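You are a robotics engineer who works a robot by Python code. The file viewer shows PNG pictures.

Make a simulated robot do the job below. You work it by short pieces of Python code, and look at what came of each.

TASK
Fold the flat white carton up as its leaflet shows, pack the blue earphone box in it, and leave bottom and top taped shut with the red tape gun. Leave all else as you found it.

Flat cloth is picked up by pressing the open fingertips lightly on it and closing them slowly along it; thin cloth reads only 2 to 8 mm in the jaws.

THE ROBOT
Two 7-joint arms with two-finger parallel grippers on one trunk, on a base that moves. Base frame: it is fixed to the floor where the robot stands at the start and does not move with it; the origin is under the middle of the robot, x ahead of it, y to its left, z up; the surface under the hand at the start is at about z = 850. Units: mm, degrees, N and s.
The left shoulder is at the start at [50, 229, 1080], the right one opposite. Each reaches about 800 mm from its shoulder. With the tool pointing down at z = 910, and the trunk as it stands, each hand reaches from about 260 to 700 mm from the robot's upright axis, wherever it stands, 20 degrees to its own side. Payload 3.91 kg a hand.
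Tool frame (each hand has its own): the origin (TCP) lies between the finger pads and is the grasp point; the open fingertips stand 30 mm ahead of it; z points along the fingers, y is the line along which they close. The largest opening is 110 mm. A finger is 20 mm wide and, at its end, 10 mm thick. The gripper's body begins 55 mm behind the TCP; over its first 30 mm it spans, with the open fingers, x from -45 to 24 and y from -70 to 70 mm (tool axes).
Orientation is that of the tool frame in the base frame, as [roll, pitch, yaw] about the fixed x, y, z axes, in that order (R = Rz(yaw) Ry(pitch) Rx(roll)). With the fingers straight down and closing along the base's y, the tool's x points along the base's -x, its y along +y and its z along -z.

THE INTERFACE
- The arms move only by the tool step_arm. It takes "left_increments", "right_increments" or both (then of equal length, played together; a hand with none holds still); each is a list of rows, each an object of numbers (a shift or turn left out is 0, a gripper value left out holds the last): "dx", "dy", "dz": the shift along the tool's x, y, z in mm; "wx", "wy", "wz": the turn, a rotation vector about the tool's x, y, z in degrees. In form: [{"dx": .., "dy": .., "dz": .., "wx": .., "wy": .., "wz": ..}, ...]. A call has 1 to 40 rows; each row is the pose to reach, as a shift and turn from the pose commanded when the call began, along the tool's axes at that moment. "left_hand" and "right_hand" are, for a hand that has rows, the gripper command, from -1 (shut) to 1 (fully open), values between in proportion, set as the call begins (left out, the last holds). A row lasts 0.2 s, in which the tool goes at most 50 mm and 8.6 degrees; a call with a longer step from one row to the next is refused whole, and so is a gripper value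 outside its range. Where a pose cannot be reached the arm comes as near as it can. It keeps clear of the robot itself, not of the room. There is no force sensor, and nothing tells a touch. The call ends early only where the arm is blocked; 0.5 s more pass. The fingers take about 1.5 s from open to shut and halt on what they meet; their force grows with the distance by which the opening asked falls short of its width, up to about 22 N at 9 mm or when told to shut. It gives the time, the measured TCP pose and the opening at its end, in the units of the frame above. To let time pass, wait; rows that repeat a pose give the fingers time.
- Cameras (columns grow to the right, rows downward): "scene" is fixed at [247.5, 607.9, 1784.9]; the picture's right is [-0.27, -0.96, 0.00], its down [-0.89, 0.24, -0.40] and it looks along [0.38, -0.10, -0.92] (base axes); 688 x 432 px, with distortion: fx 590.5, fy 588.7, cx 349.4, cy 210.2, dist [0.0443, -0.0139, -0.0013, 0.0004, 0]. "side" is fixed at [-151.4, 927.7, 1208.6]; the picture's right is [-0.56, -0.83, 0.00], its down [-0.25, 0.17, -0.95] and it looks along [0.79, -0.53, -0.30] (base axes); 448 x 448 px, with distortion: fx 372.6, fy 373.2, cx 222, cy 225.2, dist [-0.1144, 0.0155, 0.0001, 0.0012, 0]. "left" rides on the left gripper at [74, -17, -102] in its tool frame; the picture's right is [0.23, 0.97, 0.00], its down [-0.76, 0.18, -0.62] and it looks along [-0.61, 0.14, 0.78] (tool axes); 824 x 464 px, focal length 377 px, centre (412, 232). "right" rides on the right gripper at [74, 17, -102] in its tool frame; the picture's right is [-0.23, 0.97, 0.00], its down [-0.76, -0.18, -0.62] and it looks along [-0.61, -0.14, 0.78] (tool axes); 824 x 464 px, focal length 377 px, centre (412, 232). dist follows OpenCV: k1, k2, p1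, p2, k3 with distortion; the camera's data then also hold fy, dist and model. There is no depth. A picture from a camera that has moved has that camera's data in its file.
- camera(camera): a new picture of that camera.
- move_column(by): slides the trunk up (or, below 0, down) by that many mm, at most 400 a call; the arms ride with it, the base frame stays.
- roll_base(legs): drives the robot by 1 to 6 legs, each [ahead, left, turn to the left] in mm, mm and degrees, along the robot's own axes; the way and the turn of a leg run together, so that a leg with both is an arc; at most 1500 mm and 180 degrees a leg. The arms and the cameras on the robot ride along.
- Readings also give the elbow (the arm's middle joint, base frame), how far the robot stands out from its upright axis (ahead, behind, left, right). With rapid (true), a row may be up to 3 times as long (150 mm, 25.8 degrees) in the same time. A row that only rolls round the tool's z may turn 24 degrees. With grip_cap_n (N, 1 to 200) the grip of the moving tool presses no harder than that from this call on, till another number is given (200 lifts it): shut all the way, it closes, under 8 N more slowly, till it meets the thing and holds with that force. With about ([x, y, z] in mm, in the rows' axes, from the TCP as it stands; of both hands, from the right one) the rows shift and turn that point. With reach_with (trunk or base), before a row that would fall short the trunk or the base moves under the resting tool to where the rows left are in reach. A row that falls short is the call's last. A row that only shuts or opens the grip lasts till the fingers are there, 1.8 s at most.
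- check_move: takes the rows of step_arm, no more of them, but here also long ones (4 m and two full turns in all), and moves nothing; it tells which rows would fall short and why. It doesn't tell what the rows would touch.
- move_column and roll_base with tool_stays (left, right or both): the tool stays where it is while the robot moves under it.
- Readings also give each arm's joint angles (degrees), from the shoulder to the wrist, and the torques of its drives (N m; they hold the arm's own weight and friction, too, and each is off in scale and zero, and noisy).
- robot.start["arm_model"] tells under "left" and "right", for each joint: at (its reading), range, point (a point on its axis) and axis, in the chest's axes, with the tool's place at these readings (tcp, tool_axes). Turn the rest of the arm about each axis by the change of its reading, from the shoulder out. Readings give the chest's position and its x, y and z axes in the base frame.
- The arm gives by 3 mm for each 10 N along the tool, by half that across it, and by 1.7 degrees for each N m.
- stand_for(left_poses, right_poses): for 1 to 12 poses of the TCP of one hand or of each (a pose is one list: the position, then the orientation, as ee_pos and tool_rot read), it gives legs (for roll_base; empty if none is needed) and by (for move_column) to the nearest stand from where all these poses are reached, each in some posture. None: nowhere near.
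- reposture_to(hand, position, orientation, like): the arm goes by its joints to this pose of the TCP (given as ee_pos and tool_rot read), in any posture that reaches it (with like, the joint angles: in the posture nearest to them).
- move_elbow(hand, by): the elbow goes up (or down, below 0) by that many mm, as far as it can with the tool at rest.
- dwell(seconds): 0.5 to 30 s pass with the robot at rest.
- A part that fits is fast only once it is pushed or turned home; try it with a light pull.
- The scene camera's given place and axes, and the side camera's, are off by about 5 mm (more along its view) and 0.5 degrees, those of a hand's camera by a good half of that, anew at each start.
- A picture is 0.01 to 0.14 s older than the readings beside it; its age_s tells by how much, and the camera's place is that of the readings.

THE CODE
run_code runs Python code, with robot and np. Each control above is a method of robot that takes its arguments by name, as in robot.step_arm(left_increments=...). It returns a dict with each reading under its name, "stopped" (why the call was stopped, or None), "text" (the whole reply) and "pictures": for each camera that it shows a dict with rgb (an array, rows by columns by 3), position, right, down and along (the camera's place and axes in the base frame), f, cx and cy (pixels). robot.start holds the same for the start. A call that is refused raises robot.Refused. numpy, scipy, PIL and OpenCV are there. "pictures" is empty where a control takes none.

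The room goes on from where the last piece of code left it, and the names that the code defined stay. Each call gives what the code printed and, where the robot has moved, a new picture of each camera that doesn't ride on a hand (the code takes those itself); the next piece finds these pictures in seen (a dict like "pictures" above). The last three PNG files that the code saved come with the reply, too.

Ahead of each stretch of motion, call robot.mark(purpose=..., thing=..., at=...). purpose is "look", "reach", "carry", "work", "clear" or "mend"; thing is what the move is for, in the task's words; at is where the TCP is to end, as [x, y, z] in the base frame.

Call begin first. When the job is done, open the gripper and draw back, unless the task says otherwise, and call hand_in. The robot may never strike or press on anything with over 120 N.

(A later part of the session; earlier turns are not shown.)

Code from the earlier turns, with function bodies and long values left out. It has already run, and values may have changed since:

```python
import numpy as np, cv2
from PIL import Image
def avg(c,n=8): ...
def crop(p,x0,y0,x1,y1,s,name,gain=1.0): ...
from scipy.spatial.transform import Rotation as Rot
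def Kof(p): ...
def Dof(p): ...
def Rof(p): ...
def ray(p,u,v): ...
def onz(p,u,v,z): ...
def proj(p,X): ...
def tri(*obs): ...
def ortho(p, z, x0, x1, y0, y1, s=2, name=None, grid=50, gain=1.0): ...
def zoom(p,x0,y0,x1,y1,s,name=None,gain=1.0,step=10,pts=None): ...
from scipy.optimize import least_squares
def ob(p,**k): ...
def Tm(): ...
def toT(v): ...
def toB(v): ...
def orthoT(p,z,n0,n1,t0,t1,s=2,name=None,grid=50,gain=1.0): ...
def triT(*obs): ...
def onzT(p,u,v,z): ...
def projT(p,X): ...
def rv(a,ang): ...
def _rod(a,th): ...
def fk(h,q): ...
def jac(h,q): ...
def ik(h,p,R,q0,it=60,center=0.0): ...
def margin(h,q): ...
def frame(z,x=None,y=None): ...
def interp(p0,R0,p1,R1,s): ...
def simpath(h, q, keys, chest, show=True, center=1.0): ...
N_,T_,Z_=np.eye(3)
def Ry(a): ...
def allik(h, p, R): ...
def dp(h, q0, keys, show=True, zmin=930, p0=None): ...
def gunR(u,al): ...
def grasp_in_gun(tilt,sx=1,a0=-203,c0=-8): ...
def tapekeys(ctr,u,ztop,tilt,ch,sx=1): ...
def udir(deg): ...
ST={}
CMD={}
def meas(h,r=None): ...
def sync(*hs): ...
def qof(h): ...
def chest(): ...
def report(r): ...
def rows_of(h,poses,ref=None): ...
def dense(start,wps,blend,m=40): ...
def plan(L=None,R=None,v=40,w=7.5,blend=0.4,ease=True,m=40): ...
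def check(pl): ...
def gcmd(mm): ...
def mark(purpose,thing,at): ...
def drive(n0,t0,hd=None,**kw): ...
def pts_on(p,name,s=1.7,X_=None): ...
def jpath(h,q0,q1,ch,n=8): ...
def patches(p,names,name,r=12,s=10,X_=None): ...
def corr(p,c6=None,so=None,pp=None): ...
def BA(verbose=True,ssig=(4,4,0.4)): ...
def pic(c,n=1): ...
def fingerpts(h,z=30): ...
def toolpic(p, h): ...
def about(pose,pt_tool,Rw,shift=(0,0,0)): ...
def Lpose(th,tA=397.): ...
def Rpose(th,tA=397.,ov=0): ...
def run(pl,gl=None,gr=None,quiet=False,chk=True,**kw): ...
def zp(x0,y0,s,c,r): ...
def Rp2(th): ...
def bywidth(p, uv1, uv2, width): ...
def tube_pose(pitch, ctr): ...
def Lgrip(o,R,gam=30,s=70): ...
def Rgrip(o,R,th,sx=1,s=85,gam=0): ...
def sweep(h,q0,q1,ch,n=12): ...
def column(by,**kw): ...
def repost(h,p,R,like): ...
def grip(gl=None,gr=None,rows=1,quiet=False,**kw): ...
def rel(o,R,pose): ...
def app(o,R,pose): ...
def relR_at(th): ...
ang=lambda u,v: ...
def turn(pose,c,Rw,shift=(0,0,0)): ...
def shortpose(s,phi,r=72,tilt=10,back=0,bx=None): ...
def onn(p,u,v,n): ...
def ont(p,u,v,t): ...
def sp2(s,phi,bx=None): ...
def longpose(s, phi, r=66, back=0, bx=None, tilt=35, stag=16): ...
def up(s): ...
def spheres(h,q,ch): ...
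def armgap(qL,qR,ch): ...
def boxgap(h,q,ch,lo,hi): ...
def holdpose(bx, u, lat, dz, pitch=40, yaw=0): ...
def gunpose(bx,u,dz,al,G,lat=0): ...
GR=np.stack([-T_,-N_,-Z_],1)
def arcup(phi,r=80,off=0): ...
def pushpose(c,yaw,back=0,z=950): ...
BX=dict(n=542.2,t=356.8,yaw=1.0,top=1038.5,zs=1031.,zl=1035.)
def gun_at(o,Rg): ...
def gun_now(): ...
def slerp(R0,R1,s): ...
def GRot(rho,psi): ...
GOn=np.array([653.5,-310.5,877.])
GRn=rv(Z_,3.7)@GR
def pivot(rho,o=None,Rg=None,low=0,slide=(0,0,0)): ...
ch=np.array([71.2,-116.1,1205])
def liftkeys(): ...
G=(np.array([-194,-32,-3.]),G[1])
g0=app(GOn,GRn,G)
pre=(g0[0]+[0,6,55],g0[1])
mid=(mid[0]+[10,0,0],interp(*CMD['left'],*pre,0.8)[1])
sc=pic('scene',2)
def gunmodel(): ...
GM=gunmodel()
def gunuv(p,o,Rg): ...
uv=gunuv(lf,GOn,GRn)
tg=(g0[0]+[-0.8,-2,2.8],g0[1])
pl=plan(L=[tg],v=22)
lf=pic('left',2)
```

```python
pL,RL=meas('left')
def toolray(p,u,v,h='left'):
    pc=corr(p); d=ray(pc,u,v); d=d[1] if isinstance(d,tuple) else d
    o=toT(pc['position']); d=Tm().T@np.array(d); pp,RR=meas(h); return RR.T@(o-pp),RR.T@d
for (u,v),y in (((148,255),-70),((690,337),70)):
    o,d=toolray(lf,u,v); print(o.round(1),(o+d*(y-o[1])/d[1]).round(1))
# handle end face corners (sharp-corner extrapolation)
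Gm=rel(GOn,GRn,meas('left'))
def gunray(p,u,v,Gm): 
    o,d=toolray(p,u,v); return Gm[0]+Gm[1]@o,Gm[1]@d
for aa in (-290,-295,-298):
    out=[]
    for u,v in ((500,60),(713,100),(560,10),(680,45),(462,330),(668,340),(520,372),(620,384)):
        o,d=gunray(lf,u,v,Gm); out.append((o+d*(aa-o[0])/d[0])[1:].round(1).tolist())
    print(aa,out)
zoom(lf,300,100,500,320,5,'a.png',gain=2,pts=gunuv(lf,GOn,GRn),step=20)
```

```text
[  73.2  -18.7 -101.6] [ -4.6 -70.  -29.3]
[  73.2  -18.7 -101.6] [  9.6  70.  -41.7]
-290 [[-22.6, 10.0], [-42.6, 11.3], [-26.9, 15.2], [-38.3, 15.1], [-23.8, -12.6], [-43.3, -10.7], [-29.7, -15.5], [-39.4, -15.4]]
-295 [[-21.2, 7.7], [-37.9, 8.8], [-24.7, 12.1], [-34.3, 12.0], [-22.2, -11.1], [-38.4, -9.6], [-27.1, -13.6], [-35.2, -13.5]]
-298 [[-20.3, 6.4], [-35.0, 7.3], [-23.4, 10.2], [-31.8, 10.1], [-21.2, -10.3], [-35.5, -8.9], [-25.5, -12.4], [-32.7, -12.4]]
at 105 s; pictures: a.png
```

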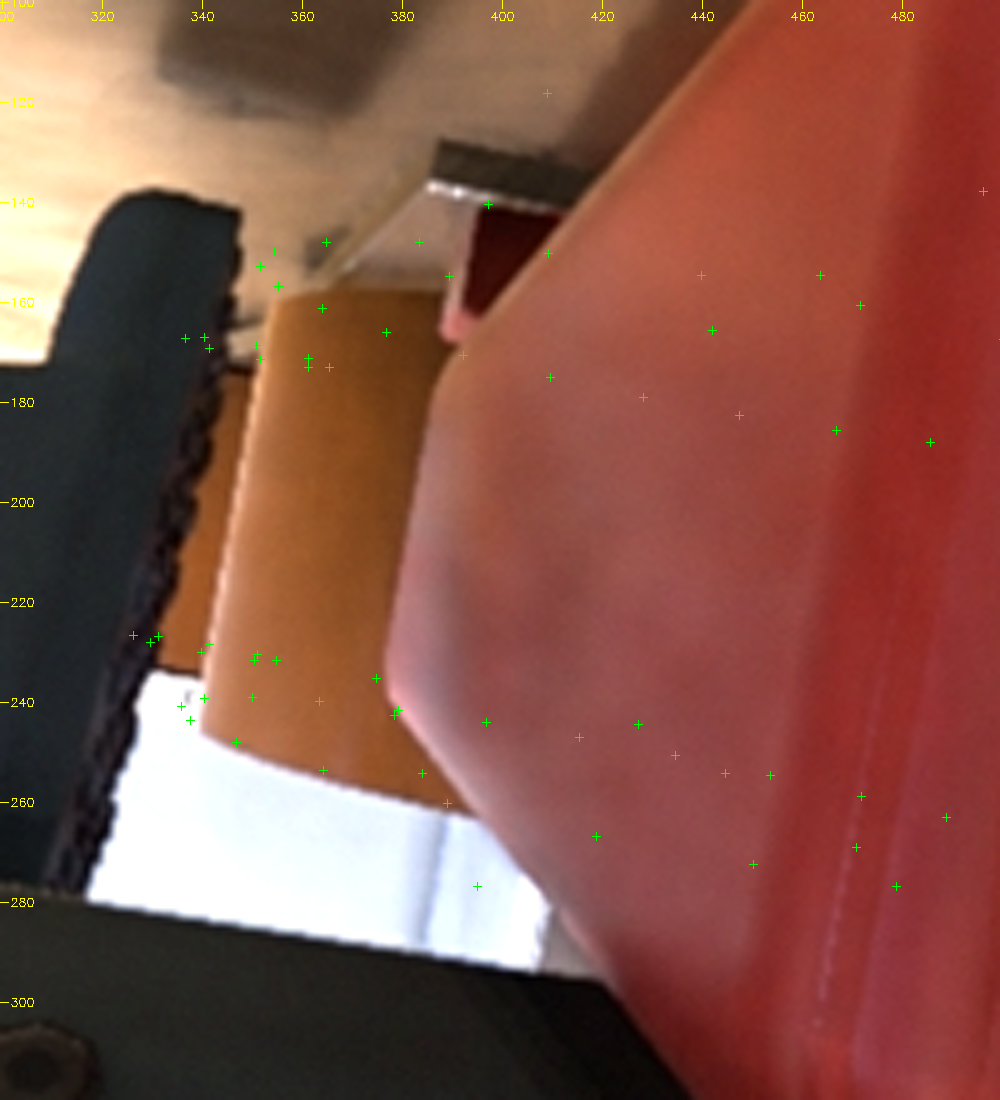

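```python
tg=(CMD['left'][0]+[0,-1,-2.0],CMD['left'][1])
run({'left':[tg]},gl=0,quiet=True); grip(gl=0); report(ST['r'])
lf=pic('left',2); Gm=rel(GOn,GRn,meas('left')); print(Gm[0].round(1))
LG0=lf
Image.fromarray(np.clip(lf['rgb']*1.5,0,255).astype(np.uint8)).save('a.png')
```

```text
gaps 21.9 49.8 None
l [ 674.2 -115.2  880.8] z [ 0.05 -0.81 -0.58] gap 21.9 dev [2.1 2.6 0. ] 0.4 deg 
   q [63, 11, -72, 39, 120, -58, -84] tq [13.85, -2.25, 2.67, 2.16, 0.22, -0.04, -0.12] elb [ 398.  155. 1067.]
r [ 499.1 -361.2 1053. ] z [ 0.7   0.3  -0.65] gap 49.8 dev [-0.9 -1.2  3. ] 0.4 deg 
   q [58, 82, -64, 138, 51, -49, 44] tq [5.9, 3.75, 5.5, 0.0, -0.53, 0.65, 0.22] elb [ 179. -649. 1182.]
chest [  70.9 -116.  1205. ] base [103.2, -88.6, 17.6] t 106.5
[-193.5  -33.3   -3.8]
at 107 s; pictures: scene, side, a.png
```

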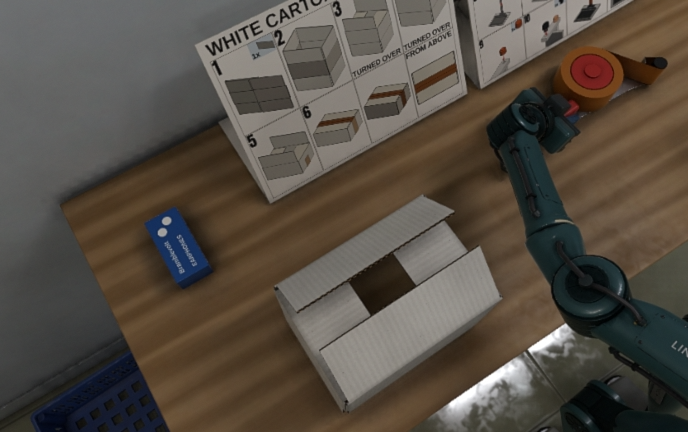

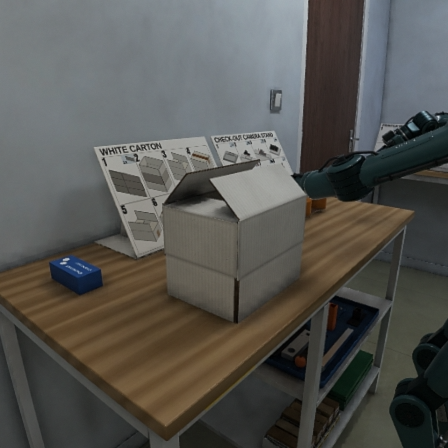

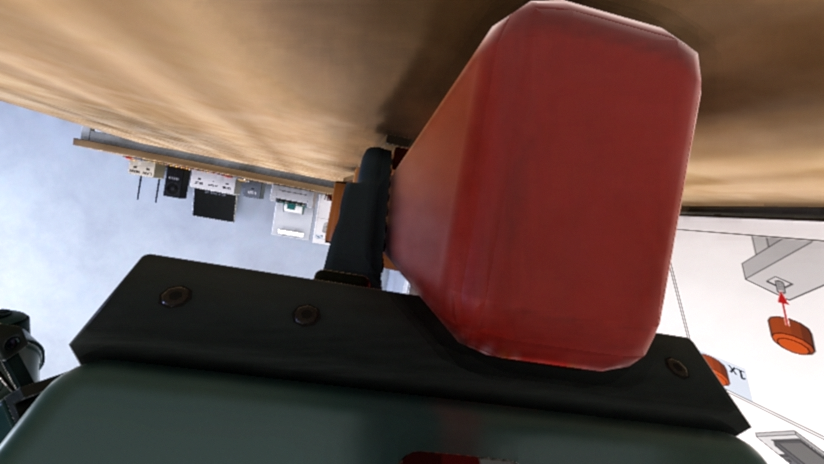

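```python
sc=pic('scene',4)
pL,RL=meas('left'); yawn=np.degrees(np.arctan2(RL[1,1],RL[0,1])); print('tool y yaw',yawn)
for yy in (3.7,4.9):
    Rg=rv(Z_,yy)@GR; o=np.r_[pL[:2],877]-Rg@np.array([-193.5,-32.5,0]); print(yy,o.round(1))
Rg=rv(Z_,4.9)@GR; o=np.r_[pL[:2],877]-Rg@np.array([-193.5,-32.5,0])
zoom(sc,540,30,680,140,8,'b.png',gain=1.5,pts=gunuv(sc,o,Rg))
zoom(lf,300,100,500,320,5,'a.png',gain=2,pts=gunuv(lf,o,Rg),step=20)
```

```text
tool y yaw 3.6999999999999886
3.7 [ 654.3 -310.4  877. ]
4.9 [ 658.4 -310.8  877. ]
at 107 s; pictures: b.png, a.png
```

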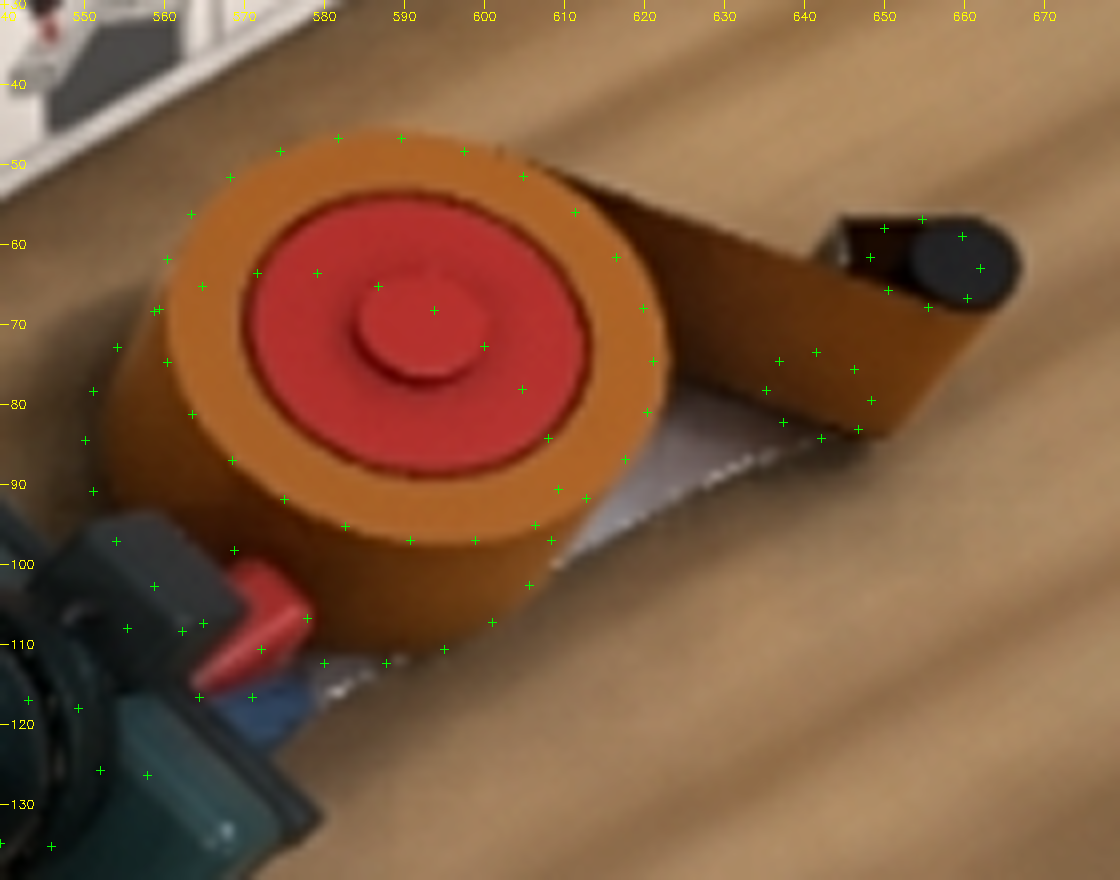

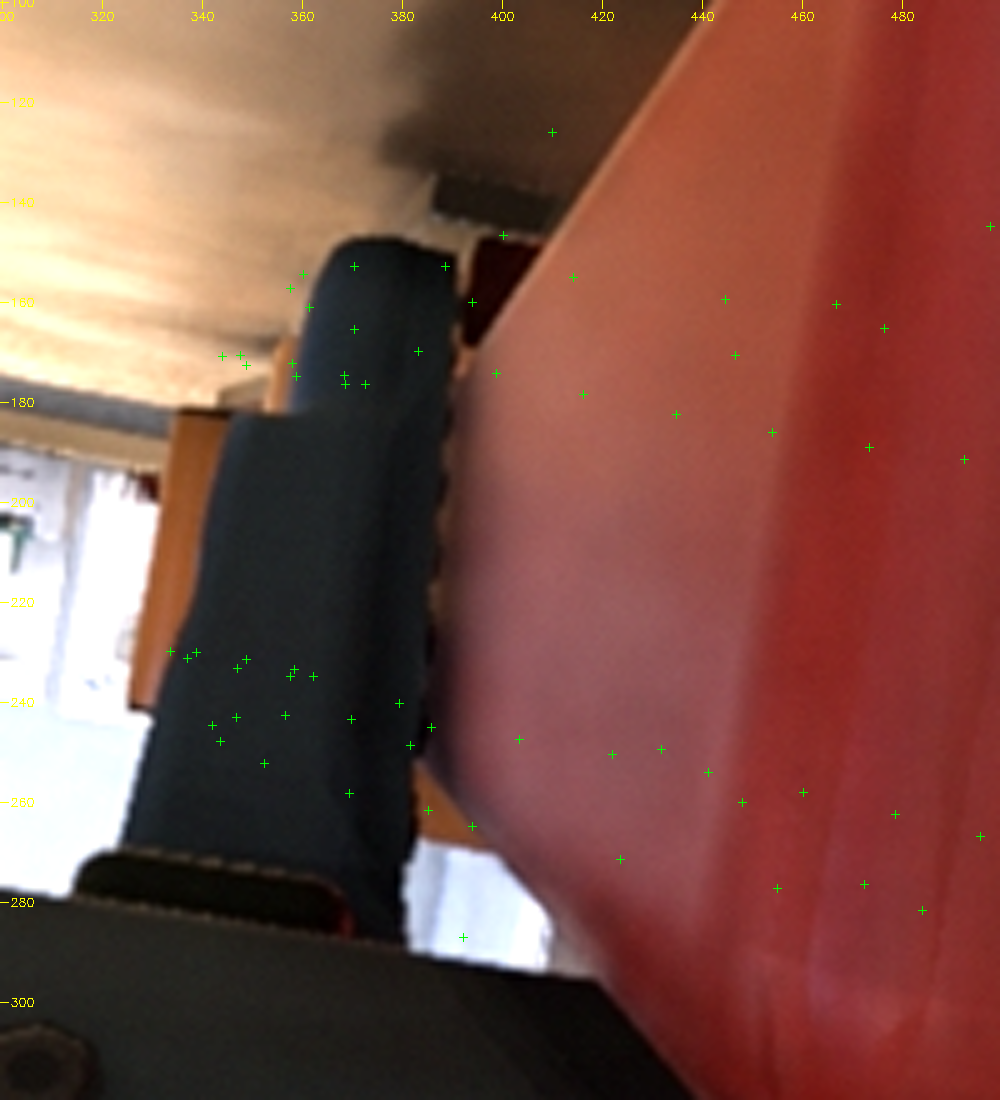

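```python
def gpose(x):
    Rg=rv(Z_,x[2])@GR; o=np.array([x[0],x[1],877.]); pv=o+Rg@np.array([-187,0,29.5]); Rw=rv(Rg[:,1],x[3]); return pv+Rw@(o-pv),Rw@Rg
def resid(x):
    o,Rg=gpose(x); r=[]
    r+=list(np.ravel(projT(sc,o+Rg@[0,0,-26.5]))-[660.2,62.3]); r+=list(np.ravel(projT(sc,o+Rg@[-105,-57,-25]))-[591.7,71.2])
    r+=list((np.ravel(projT(lf,o+Rg@[0,12.5,-26.5]))-[325.5,240.5])*0.7)
    r+=[rel(o,Rg,meas('left'))[0][1]+32.7]
    return np.array(r)
s_=least_squares(resid,[654,-310,3.7,1.5]); print(s_.x.round(2),s_.fun.round(1))
o,Rg=gpose(s_.x); G=rel(o,Rg,meas('left')); print(o.round(1),G[0].round(1),G[1].round(3))
print('tilt',np.degrees(np.arctan2(G[1][0,2],G[1][2,2])))
zoom(sc,540,30,680,140,8,'b.png',gain=1.5,pts=gunuv(sc,o,Rg))
```

```text
[ 653.25 -312.04    3.42    2.52] [-0.7 -0.8  0.2 -0.  -0.6 -0.2  0. ]
[ 653.2 -310.6  885.2] [-193.7  -32.7   -4.1] [[-0.615 -0.005  0.789]
 [ 0.003 -1.    -0.004]
 [ 0.789 -0.     0.615]]
tilt 52.07934925627431
at 107 s; pictures: b.png
```

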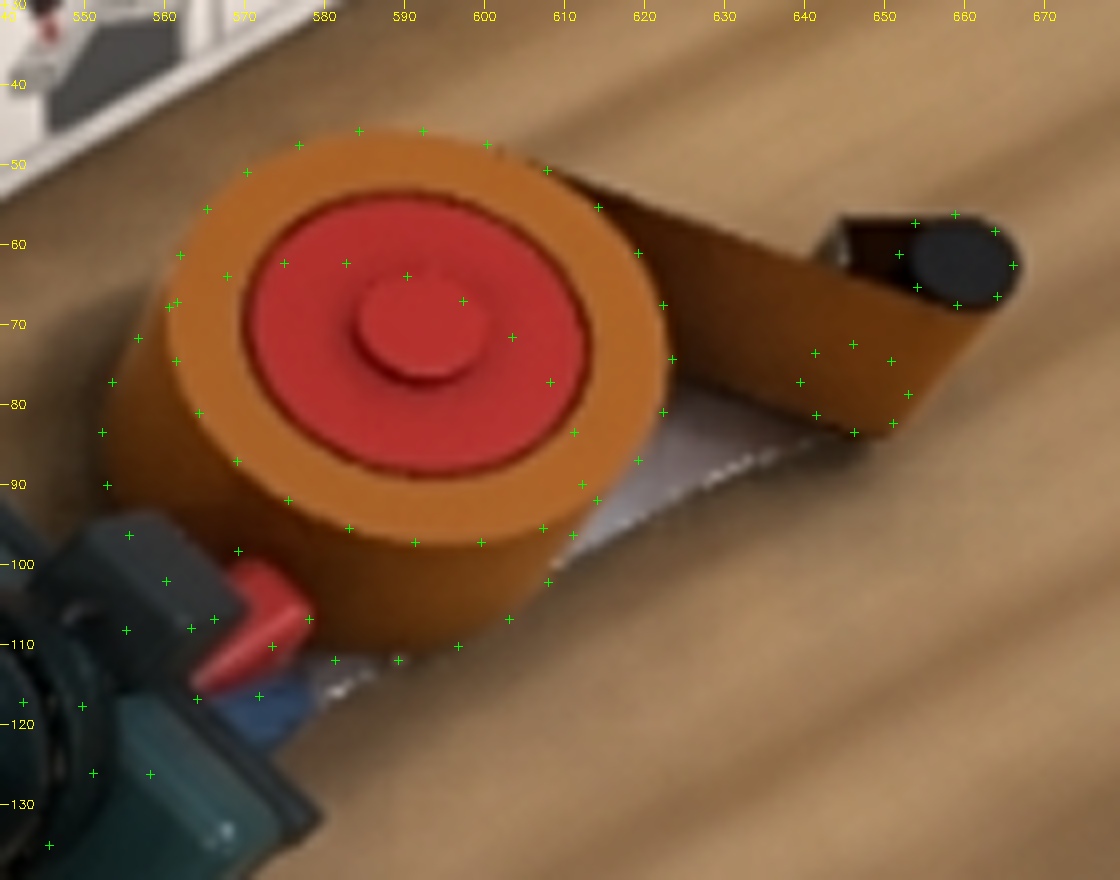

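```python
GOn=np.array([653.2,-312,877.]); GRn=rv(Z_,3.4)@GR
K=liftkeys()
keys=[(k[0],*gun_at(k[1],k[2]),ch) for k in K]
res=dp('left',qof('left'),keys)
wp=[gun_at(*pivot(3,slide=(0,0,0)))]+[gun_at(k[1],k[2]) for k in K[:3]]
pl=plan(L=wp,v=25,w=5)
mark('carry','red tape gun',keys[-1][1])
run(pl)
lf=pic('left',2); sc=pic('scene',2)
Image.fromarray(np.clip(lf['rgb']*1.5,0,255).astype(np.uint8)).save('a.png')
o,Rg=gun_now(); print(o.round(1))
zoom(sc,500,20,688,180,6,'b.png',gain=1.5,pts=gunuv(sc,o,Rg))
```

```text
l piv15    q [ 77  12 -89  48 114 -58 -61] marg 35 jump 13 elb [ 421  156 1136] wr [ 668   -8 1084]
l piv30    q [ 87   8 -95  51 107 -68 -47] marg 31 jump 13 elb [ 430  135 1186] wr [ 662  -54 1154]
l piv45    q [  94    2 -100   50  104  -80  -39] marg 25 jump 12 elb [ 431  104 1224] wr [ 647 -104 1202]
l u1       q [ 105   -8 -110   46  105  -97  -42] marg 15 jump 9 elb [ 417   49 1276] wr [ 622 -169 1259]
l u2       q [ 113  -17 -113   52   98 -102  -54] marg 6 jump 4 elb [ 393    5 1310] wr [ 548 -251 1281]
l u3       q [ 119   -8 -103   78   86  -95  -69] marg 8 jump 8 elb [ 390   52 1348] wr [ 459 -238 1312]
l u4       q [ 123   -7 -101   84   86  -83  -92] marg 16 jump 8 elb [ 381   58 1366] wr [ 427 -237 1330]
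  cost 826
l [ 650.6 -124.4 1012.1] z [ 0.01 -0.11 -0.99] gap 21.9 dev [ 1.3  3.  -1.8] 0.6 deg 
   q [93, 2, -98, 50, 102, -81, -40] tq [19.16, 0.13, 4.7, -0.38, -0.13, 0.17, 0.1] elb [ 432.  103. 1220.]
r [ 499.5 -361.1 1052.9] z [ 0.7   0.3  -0.65] gap 49.8 dev [-0.5 -1.1  2.9] 0.4 deg 
   q [58, 82, -64, 138, 51, -49, 44] tq [5.99, 3.89, 5.58, -0.12, -0.58, 0.69, 0.26] elb [ 179. -649. 1182.]
chest [  71.4 -115.9 1204.9] base [103.2, -88.6, 17.6] t 109.2
[ 625.1 -258.7  871. ]
at 109 s; pictures: scene, side, a.png, b.png
```

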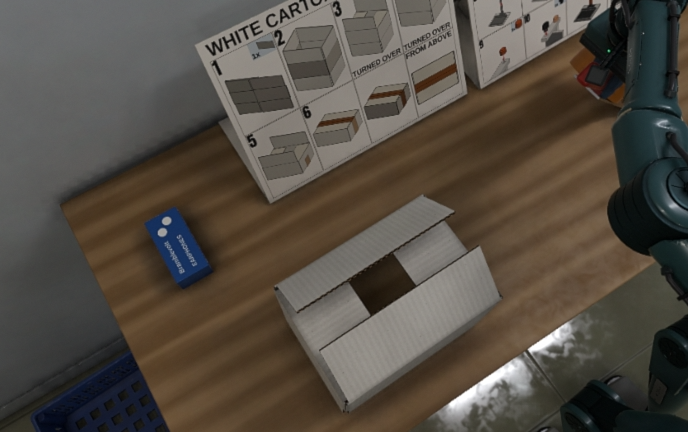

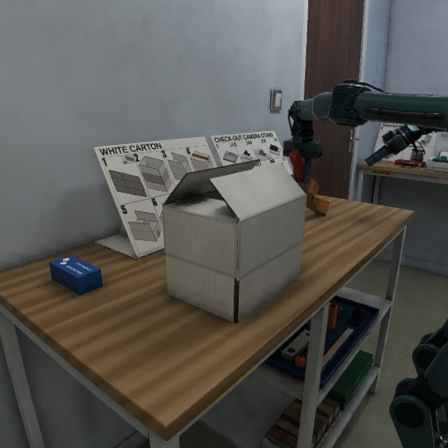

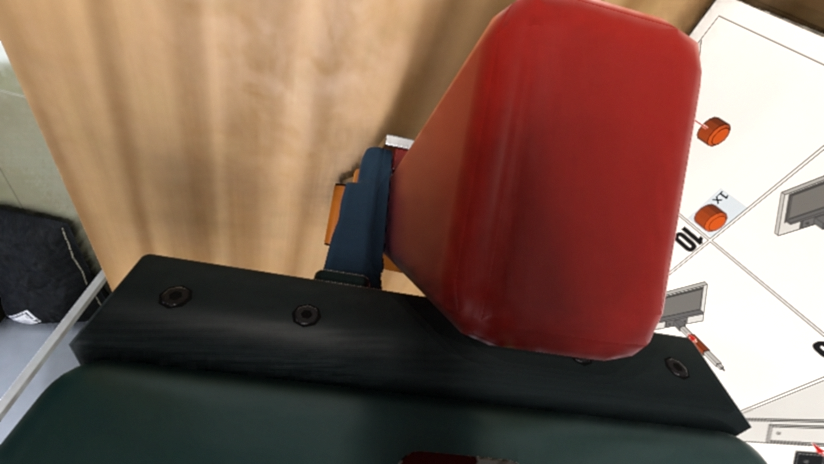

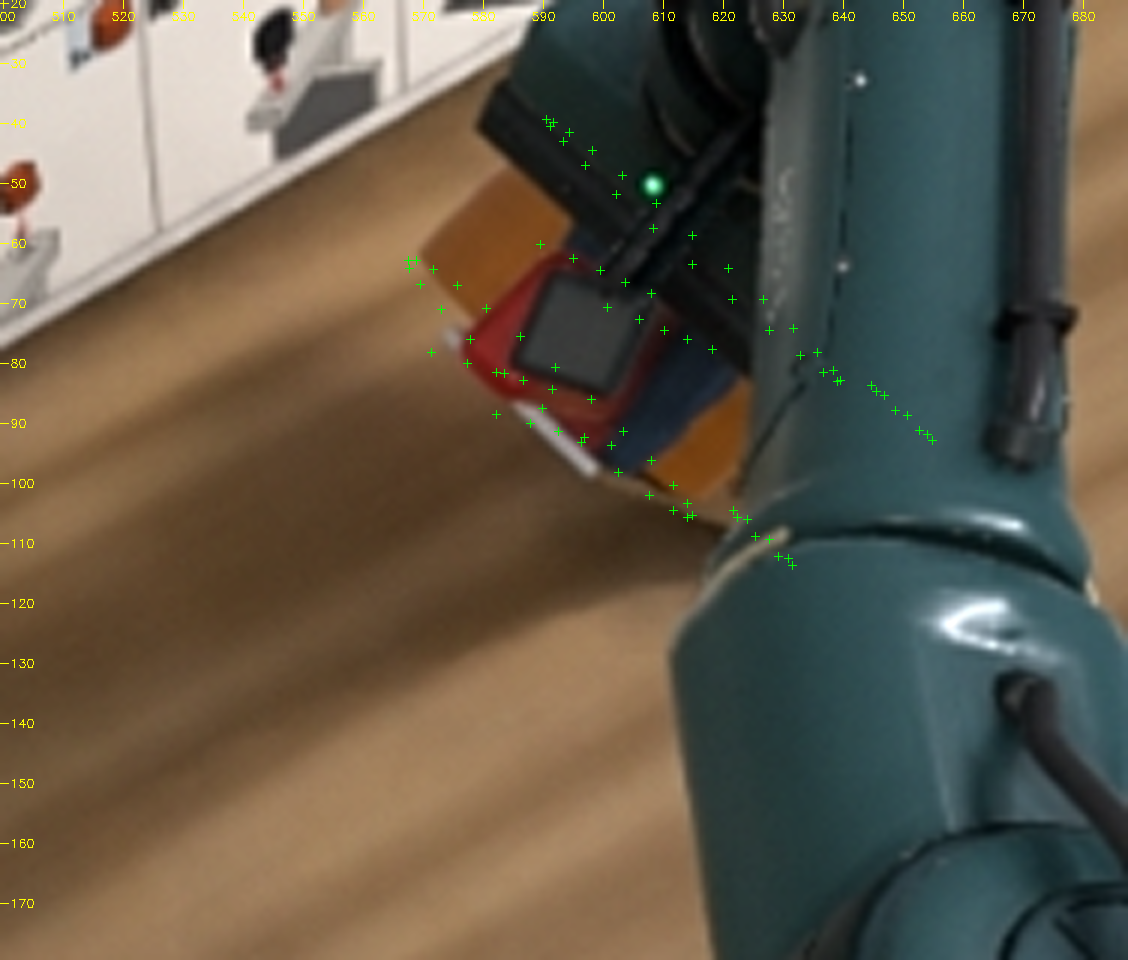

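```python
K2=[('u1',np.array((592,-180,897.)),GRot(68,-2)),('u2',np.array((560,-135,932.)),GRot(86,-27)),('u3',np.array((546,-138,968.)),GRot(90,-62)),('u4',np.array((543,-160,988.)),gunR(T_,98))]
keys=[(k[0],*gun_at(k[1],k[2]),ch) for k in K2]
res=dp('left',qof('left'),keys)
for k in K2: print(k[0],armgap(res[k[0]],qof('right'),ch))
pl=plan(L=[k[1:3] for k in keys],v=28,w=6)
run(pl)
lf=pic('left',2); sd=pic('side',2); rt=pic('right',2)
Image.fromarray(np.clip(lf['rgb']*1.5,0,255).astype(np.uint8)).save('a.png')
o,Rg=gun_now(); print(o.round(1))
zoom(sd,280,40,420,200,6,'b.png',gain=1.5,pts=gunuv(sd,o,Rg))
zoom(rt,0,0,824,464,1.5,'c.png',gain=1.5,pts=gunuv(rt,o,Rg),step=50)
```

```text
l u1       q [ 103   -7 -106   46  101  -99  -42] marg 16 jump 9 elb [ 420   55 1270] wr [ 624 -164 1261]
l u2       q [ 113  -13 -111   58   95 -102  -54] marg 10 jump 4 elb [ 399   25 1314] wr [ 545 -236 1283]
l u3       q [ 117   -4 -101   83   84  -96  -69] marg 12 jump 7 elb [ 396   70 1344] wr [ 454 -223 1312]
l u4       q [119  -6 -97  85  81 -89 -93] marg 17 jump 8 elb [ 391   58 1350] wr [ 422 -239 1324]
  cost 412
u1 (203, (np.int64(11), np.int64(12)))
u2 (151, (np.int64(9), np.int64(14)))
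u3 (131, (np.int64(14), np.int64(12)))
u4 (95, (np.int64(12), np.int64(12)))
l [ 540.8 -218.7 1173.6] z [ 0.61  0.11 -0.78] gap 21.9 dev [ 1.9  0.6 -1.7] 0.2 deg 
   q [121, -7, -100, 85, 84, -86, -93] tq [13.79, 4.93, 5.65, -2.31, -0.96, -0.03, -0.02] elb [ 388.   56. 1361.]
r [ 500.8 -359.7 1051.6] z [ 0.7   0.3  -0.65] gap 49.8 dev [0.8 0.3 1.6] 0.4 deg 
   q [59, 82, -64, 138, 51, -49, 44] tq [5.92, 3.77, 5.83, 0.08, -0.57, 0.7, 0.27] elb [ 178. -652. 1182.]
chest [  72.7 -117.6 1205.7] base [103.2, -88.6, 17.6] t 113.8
[ 544.7 -159.   986.4]
at 114 s; pictures: scene, side, a.png, b.png, c.png
```

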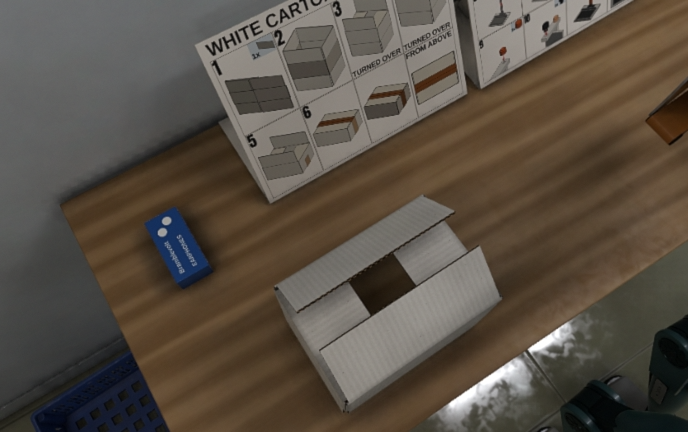

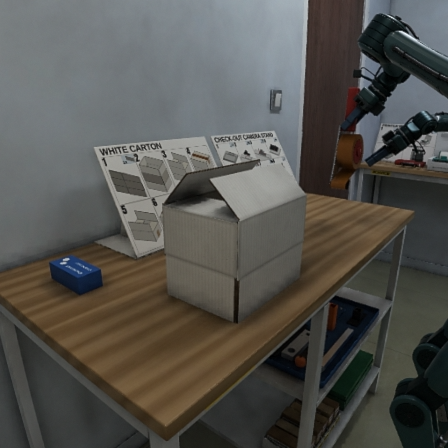

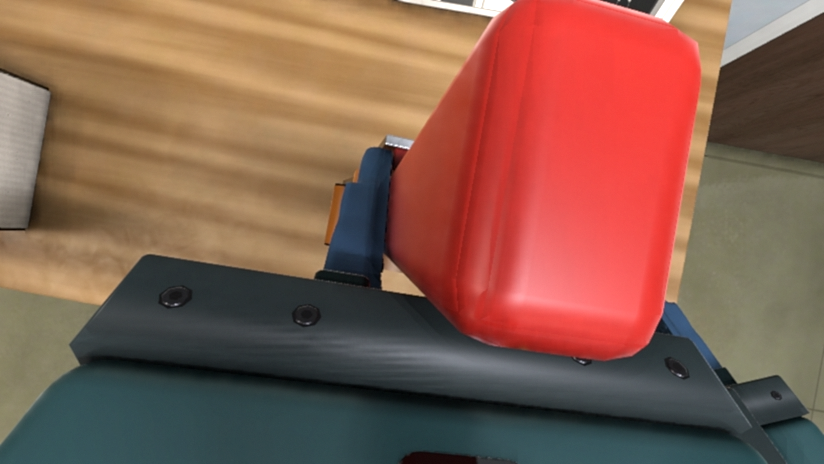

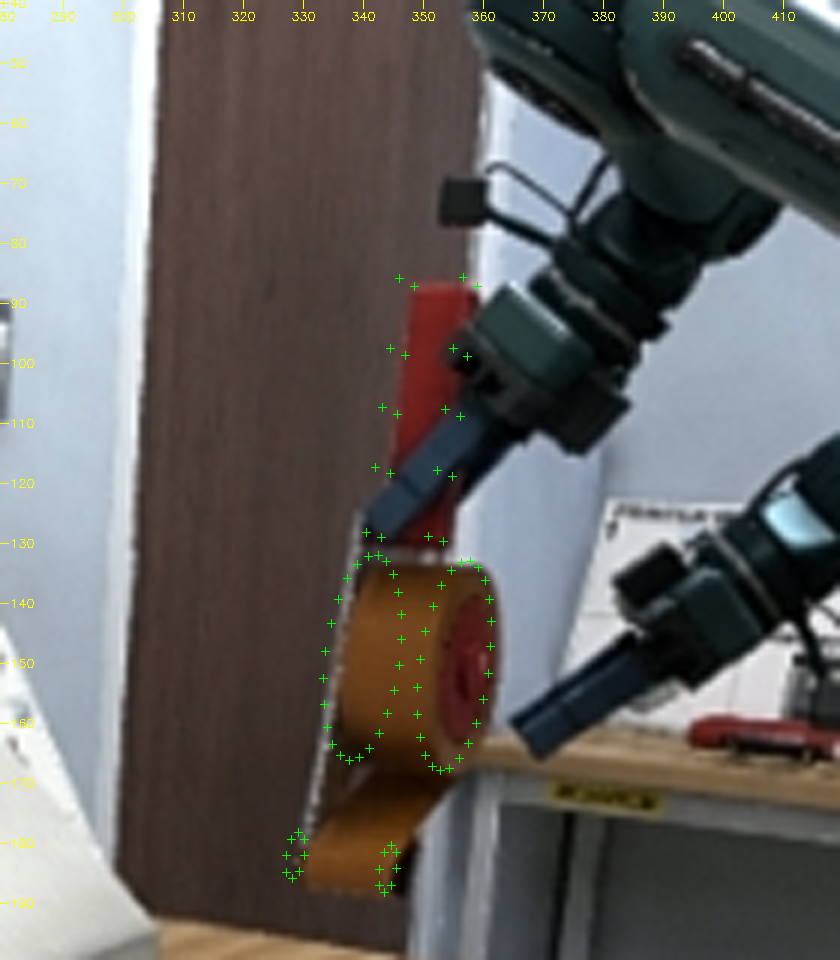

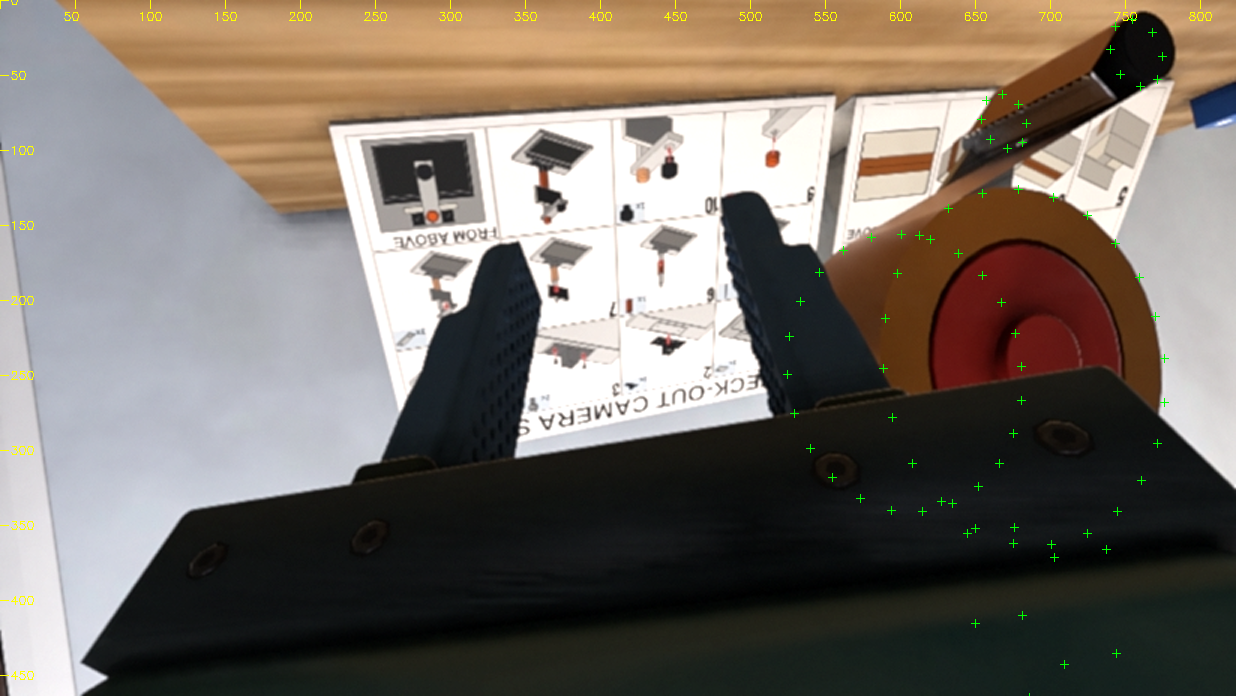

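```python
zoom(rt,620,0,824,140,6,'a.png',gain=2.0,step=20)
zoom(lf,300,120,440,290,6,'b.png',gain=1.2,step=20)
sc=pic('scene',3); zoom(sc,630,60,688,160,9,'c.png',gain=1.6,pts=gunuv(sc,*gun_now()))
```

```text
at 114 s; pictures: a.png, b.png, c.png
```

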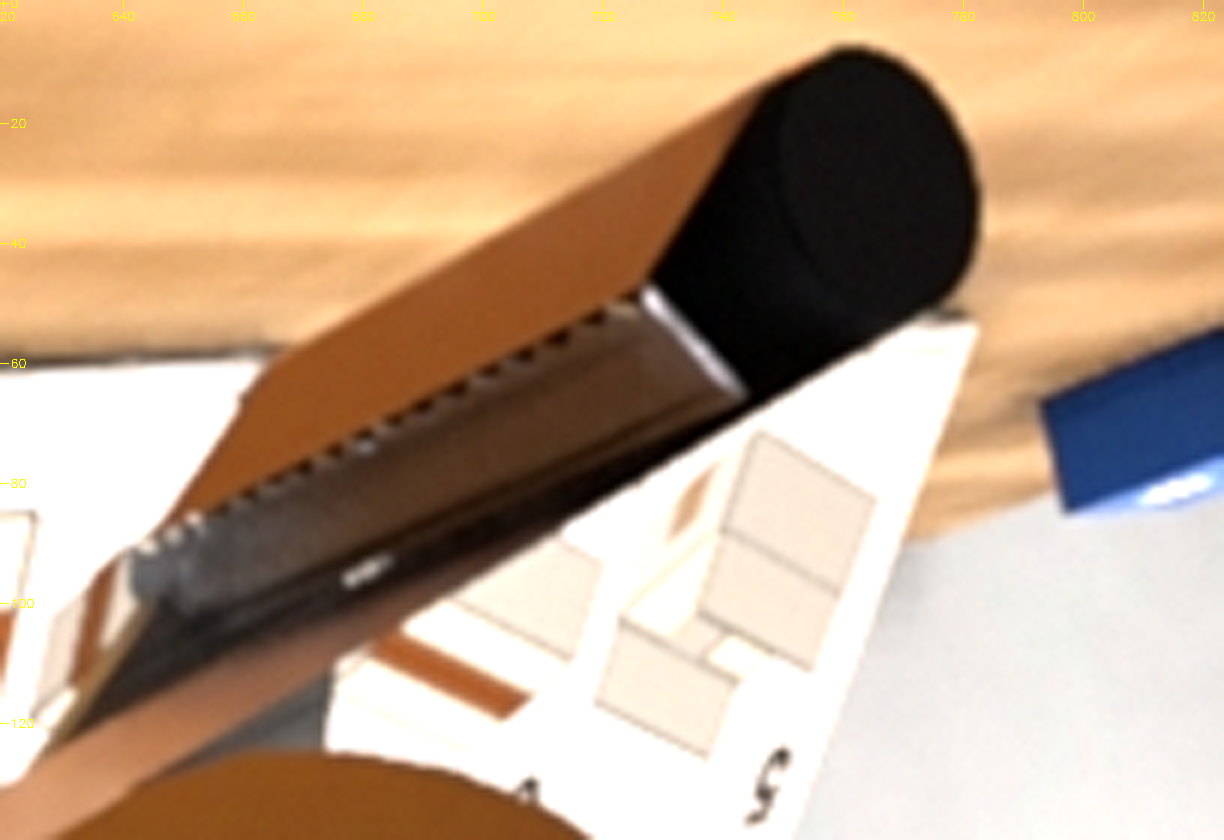

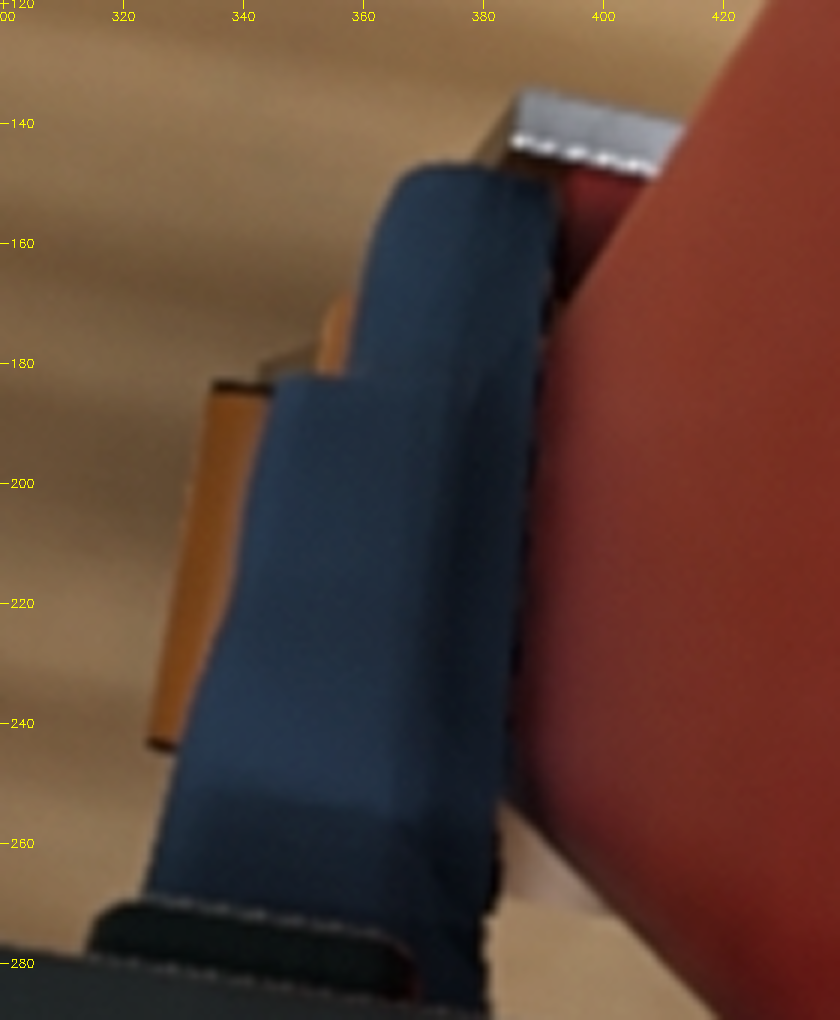

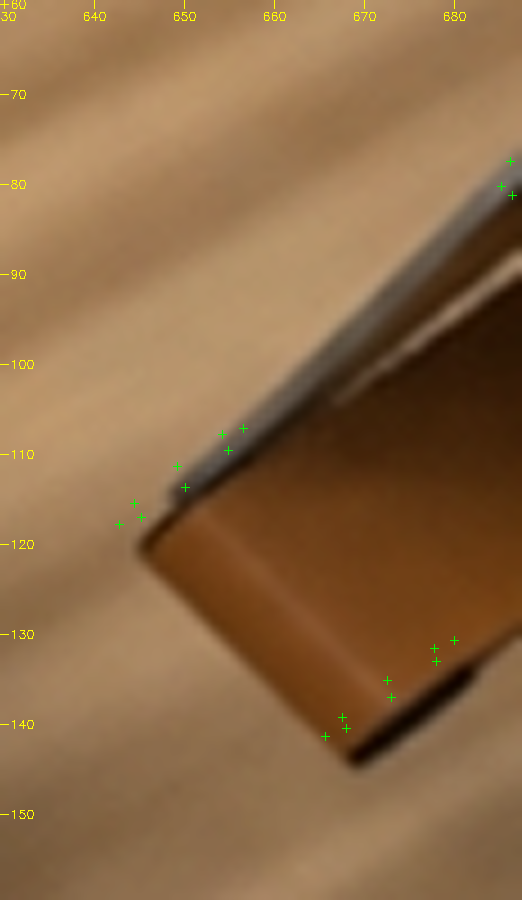

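```python
def gmod(x,G0):
    p,R=meas('left'); Rg=R@G0[1].T; o=p-Rg@G0[0]
    Rw=rv(Rg[:,1],x[0])@rv(Rg[:,2],x[1]); return p+Rw@(o-p)+Rg@np.array([x[2],0,x[3]]),Rw@Rg
def silh(p,o,Rg,c,uv):
    th=np.radians(np.arange(0,360,2)); X=o+np.c_[12*np.cos(th),12*np.sin(th),np.full(len(th),c)]@Rg.T
    return np.array([np.ravel(projT(p,x)) for x in X])
def resid(x):
    o,Rg=gmod(x,G); r=[]
    r+=list(np.ravel(projT(lf,o+Rg@[0,12.5,-26]))-[324,244]); r+=list(np.ravel(projT(lf,o+Rg@[0,12.5,26]))-[335,183])
    r+=list((np.ravel(projT(rt,o+Rg@[0,0,-26]))-[766,29.5])*0.4)
    r+=[x[2]*0.5,x[3]*0.5]
    return np.array(r)
s_=least_squares(resid,[0,0,0,0]); print(s_.x.round(2),s_.fun.round(1))
o,Rg=gmod(s_.x,G); G=rel(o,Rg,meas('left')); print(o.round(1),G[0].round(1),'tilt',np.degrees(np.arctan2(G[1][0,2],G[1][2,2])))
zoom(sc,630,60,688,160,9,'c.png',gain=1.6,pts=gunuv(sc,*gun_now()))
# both-arm simulation
GS=np.array([(0,0,-14),(0,0,14),(-105,-57,0),(-50,-30,0),(-200,-32,0),(-240,-32,0),(-275,-32,0)],float); GSr=np.array([16,16,60,38,20,20,20.])
def gungap(qR,ch,o,Rg):
    b,rb=spheres('right',qR,ch); a=o+GS@Rg.T; D=np.linalg.norm(a[:,None]-b[None],axis=2)-GSr[:,None]-rb[None]; i=np.unravel_index(D.argmin(),D.shape); return round(D.min()),(int(i[0]),int(i[1]))
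def sim2(keys,ch,qL=None,qR=None,center=0.3,show=True):
    qL=qof('left') if qL is None else qL; qR=qof('right') if qR is None else qR; worst=999
    for name,Lp,Rp in keys:
        cur={h:(fk(h,q)[0]+ch,fk(h,q)[1]) for h,q in (('left',qL),('right',qR))}
        Lp=Lp or cur['left']; Rp=Rp or cur['right']
        n=int(max([np.linalg.norm(a[0]-b[0])/30 for a,b in ((Lp,cur['left']),(Rp,cur['right']))]+[np.degrees(Rot.from_matrix(a[1]@b[1].T).magnitude())/8 for a,b in ((Lp,cur['left']),(Rp,cur['right']))]+[1]))
        ag=(999,0);gg=(999,0);mL=mR=999;eL=eR=0
        for i in range(1,n+1):
            pl_,Rl_=interp(*cur['left'],*Lp,i/n); pr_,Rr_=interp(*cur['right'],*Rp,i/n)
            qL,e1=ik('left',pl_-ch,Rl_,qL,it=14,center=center); qR,e2=ik('right',pr_-ch,Rr_,qR,it=14,center=center)
            Rg=Rl_@G[1].T; a=armgap(qL,qR,ch); ag=min(ag,(a[0],(int(a[1][0]),int(a[1][1])))); gg=min(gg,gungap(qR,ch,pl_-Rg@G[0],Rg))
            mL=min(mL,margin('left',qL).min());mR=min(mR,margin('right',qR).min());eL=max(eL,e1);eR=max(eR,e2)
        worst=min(worst,ag[0],gg[0])
        if show: print(f'{name:7s} L',qL.round().astype(int),'m%.0f e%.0f'%(mL,eL),'R',qR.round().astype(int),'m%.0f e%.0f'%(mR,eR),'arm',ag,'gun',gg,'Relb',(fk('right',qR)[2][3]+ch).round().astype(int))
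    return qL,qR,worst
def closepose(bx,th,u=55,pitch=40,yaw=25,press=0,dl=0):
    t=np.radians(th); return holdpose(bx,u,85.3-73*np.cos(t)-12.5+dl-4*np.sin(t),73*np.sin(t)-4*(1-np.cos(t))-press,pitch,yaw)
for n0,t0 in ((45,215),):
    c2=np.array([n0,t0,1205.]); sh=c2-chest()
    gh=gunpose(BX,-185,-20,100,G)
    keys=[('r1',gh,holdpose(BX,-330,-95,20,40,25)),('r2',gh,holdpose(BX,-130,-100,60,40,25)),('r3',gh,holdpose(BX,40,0,85,40,25)),('c44',gh,closepose(BX,44)),('c0',gh,closepose(BX,0)),
      ('st',gunpose(BX,-134,-50,104,G),None),('edge',gunpose(BX,-130,10,98,G),None),('m50',gunpose(BX,-50,12,90,G),None),('ret',gunpose(BX,-30,12,88,G),holdpose(BX,55,-60,0,40,25)),('p50',gunpose(BX,50,12,75,G),None),('end',gunpose(BX,122,12,50,G),None),('down',gunpose(BX,134,-62,35,G),None),('cut',gunpose(BX,140,-62,65,G),None)]
    sim2(keys,c2)
```

```text
[ 0.88 -0.16  0.42 -0.04] [-0.1  0.3 -0.1 -0.1 -0.2  0.1  0.2 -0. ]
[ 541.7 -159.4  985.8] [-194.1  -32.7   -4.1] tilt 51.19745599795703
r1      L [ 121  -10  -99   74   84  -89 -101] m13 e0 R [ 63  78 -61 144  53 -60  49] m0 e20 arm (85, (12, 14)) gun (50, (2, 17)) Relb [ 173 -313 1176]
r2      L [ 120  -10  -98   74   82  -90 -101] m13 e0 R [ 86  25 -77 136  46 -93  78] m0 e11 arm (46, (14, 14)) gun (15, (2, 17)) Relb [ 383 -129 1189]
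r3      L [ 120  -10  -97   74   82  -90 -101] m13 e0 R [ 97  -4 -85  90  50 -77  72] m15 e0 arm (-17, (3, 9)) gun (77, (5, 3)) Relb [ 400   26 1245]
c44     L [ 120  -10  -97   74   82  -90 -101] m13 e0 R [ 94  -6 -88  85  47 -73  72] m17 e0 arm (-2, (10, 3)) gun (68, (2, 3)) Relb [ 400   41 1226]
c0      L [ 120  -10  -97   74   82  -90 -101] m13 e0 R [ 89  -6 -92  88  41 -73  78] m17 e0 arm (12, (12, 3)) gun (53, (2, 3)) Relb [ 401   40 1199]
st      L [ 118   -5 -101   83   80  -90  -98] m18 e0 R [ 88  -6 -92  88  40 -73  77] m17 e0 arm (7, (10, 4)) gun (84, (2, 5)) Relb [ 401   40 1196]
edge    L [ 123    3  -96   85   84  -90 -101] m22 e0 R [ 88  -6 -91  88  39 -73  77] m17 e0 arm (20, (14, 5)) gun (50, (2, 5)) Relb [ 401   40 1192]
m50     L [ 123   26  -94  103   84  -85 -102] m27 e0 R [ 87  -6 -90  88  39 -74  76] m17 e0 arm (48, (14, 6)) gun (13, (3, 11)) Relb [ 400   40 1187]
ret     L [ 123   31  -93  106   84  -84 -103] m31 e0 R [ 87  -7 -91  99  37 -83  83] m16 e0 arm (88, (14, 8)) gun (44, (2, 11)) Relb [ 399   46 1188]
p50     L [ 117   58  -86  113   87  -77 -116] m31 e0 R [ 88  -7 -91  99  38 -82  84] m16 e0 arm (89, (14, 9)) gun (20, (0, 17)) Relb [ 400   46 1191]
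end     L [  99   84  -76  103  112  -61 -145] m27 e0 R [ 88  -7 -92  99  38 -82  84] m16 e0 arm (120, (14, 14)) gun (22, (0, 17)) Relb [ 400   46 1194]
down    L [  83   91  -84   95  143  -46 -172] m0 e17 R [ 88  -7 -92  99  38 -82  85] m16 e0 arm (183, (14, 12)) gun (57, (3, 17)) Relb [ 400   46 1195]
cut     L [  90   81  -72  112   93  -62 -137] m11 e0 R [ 88  -7 -92  99  38 -82  85] m16 e0 arm (130, (12, 12)) gun (34, (2, 17)) Relb [ 400   46 1196]
at 114 s; pictures: c.png
```

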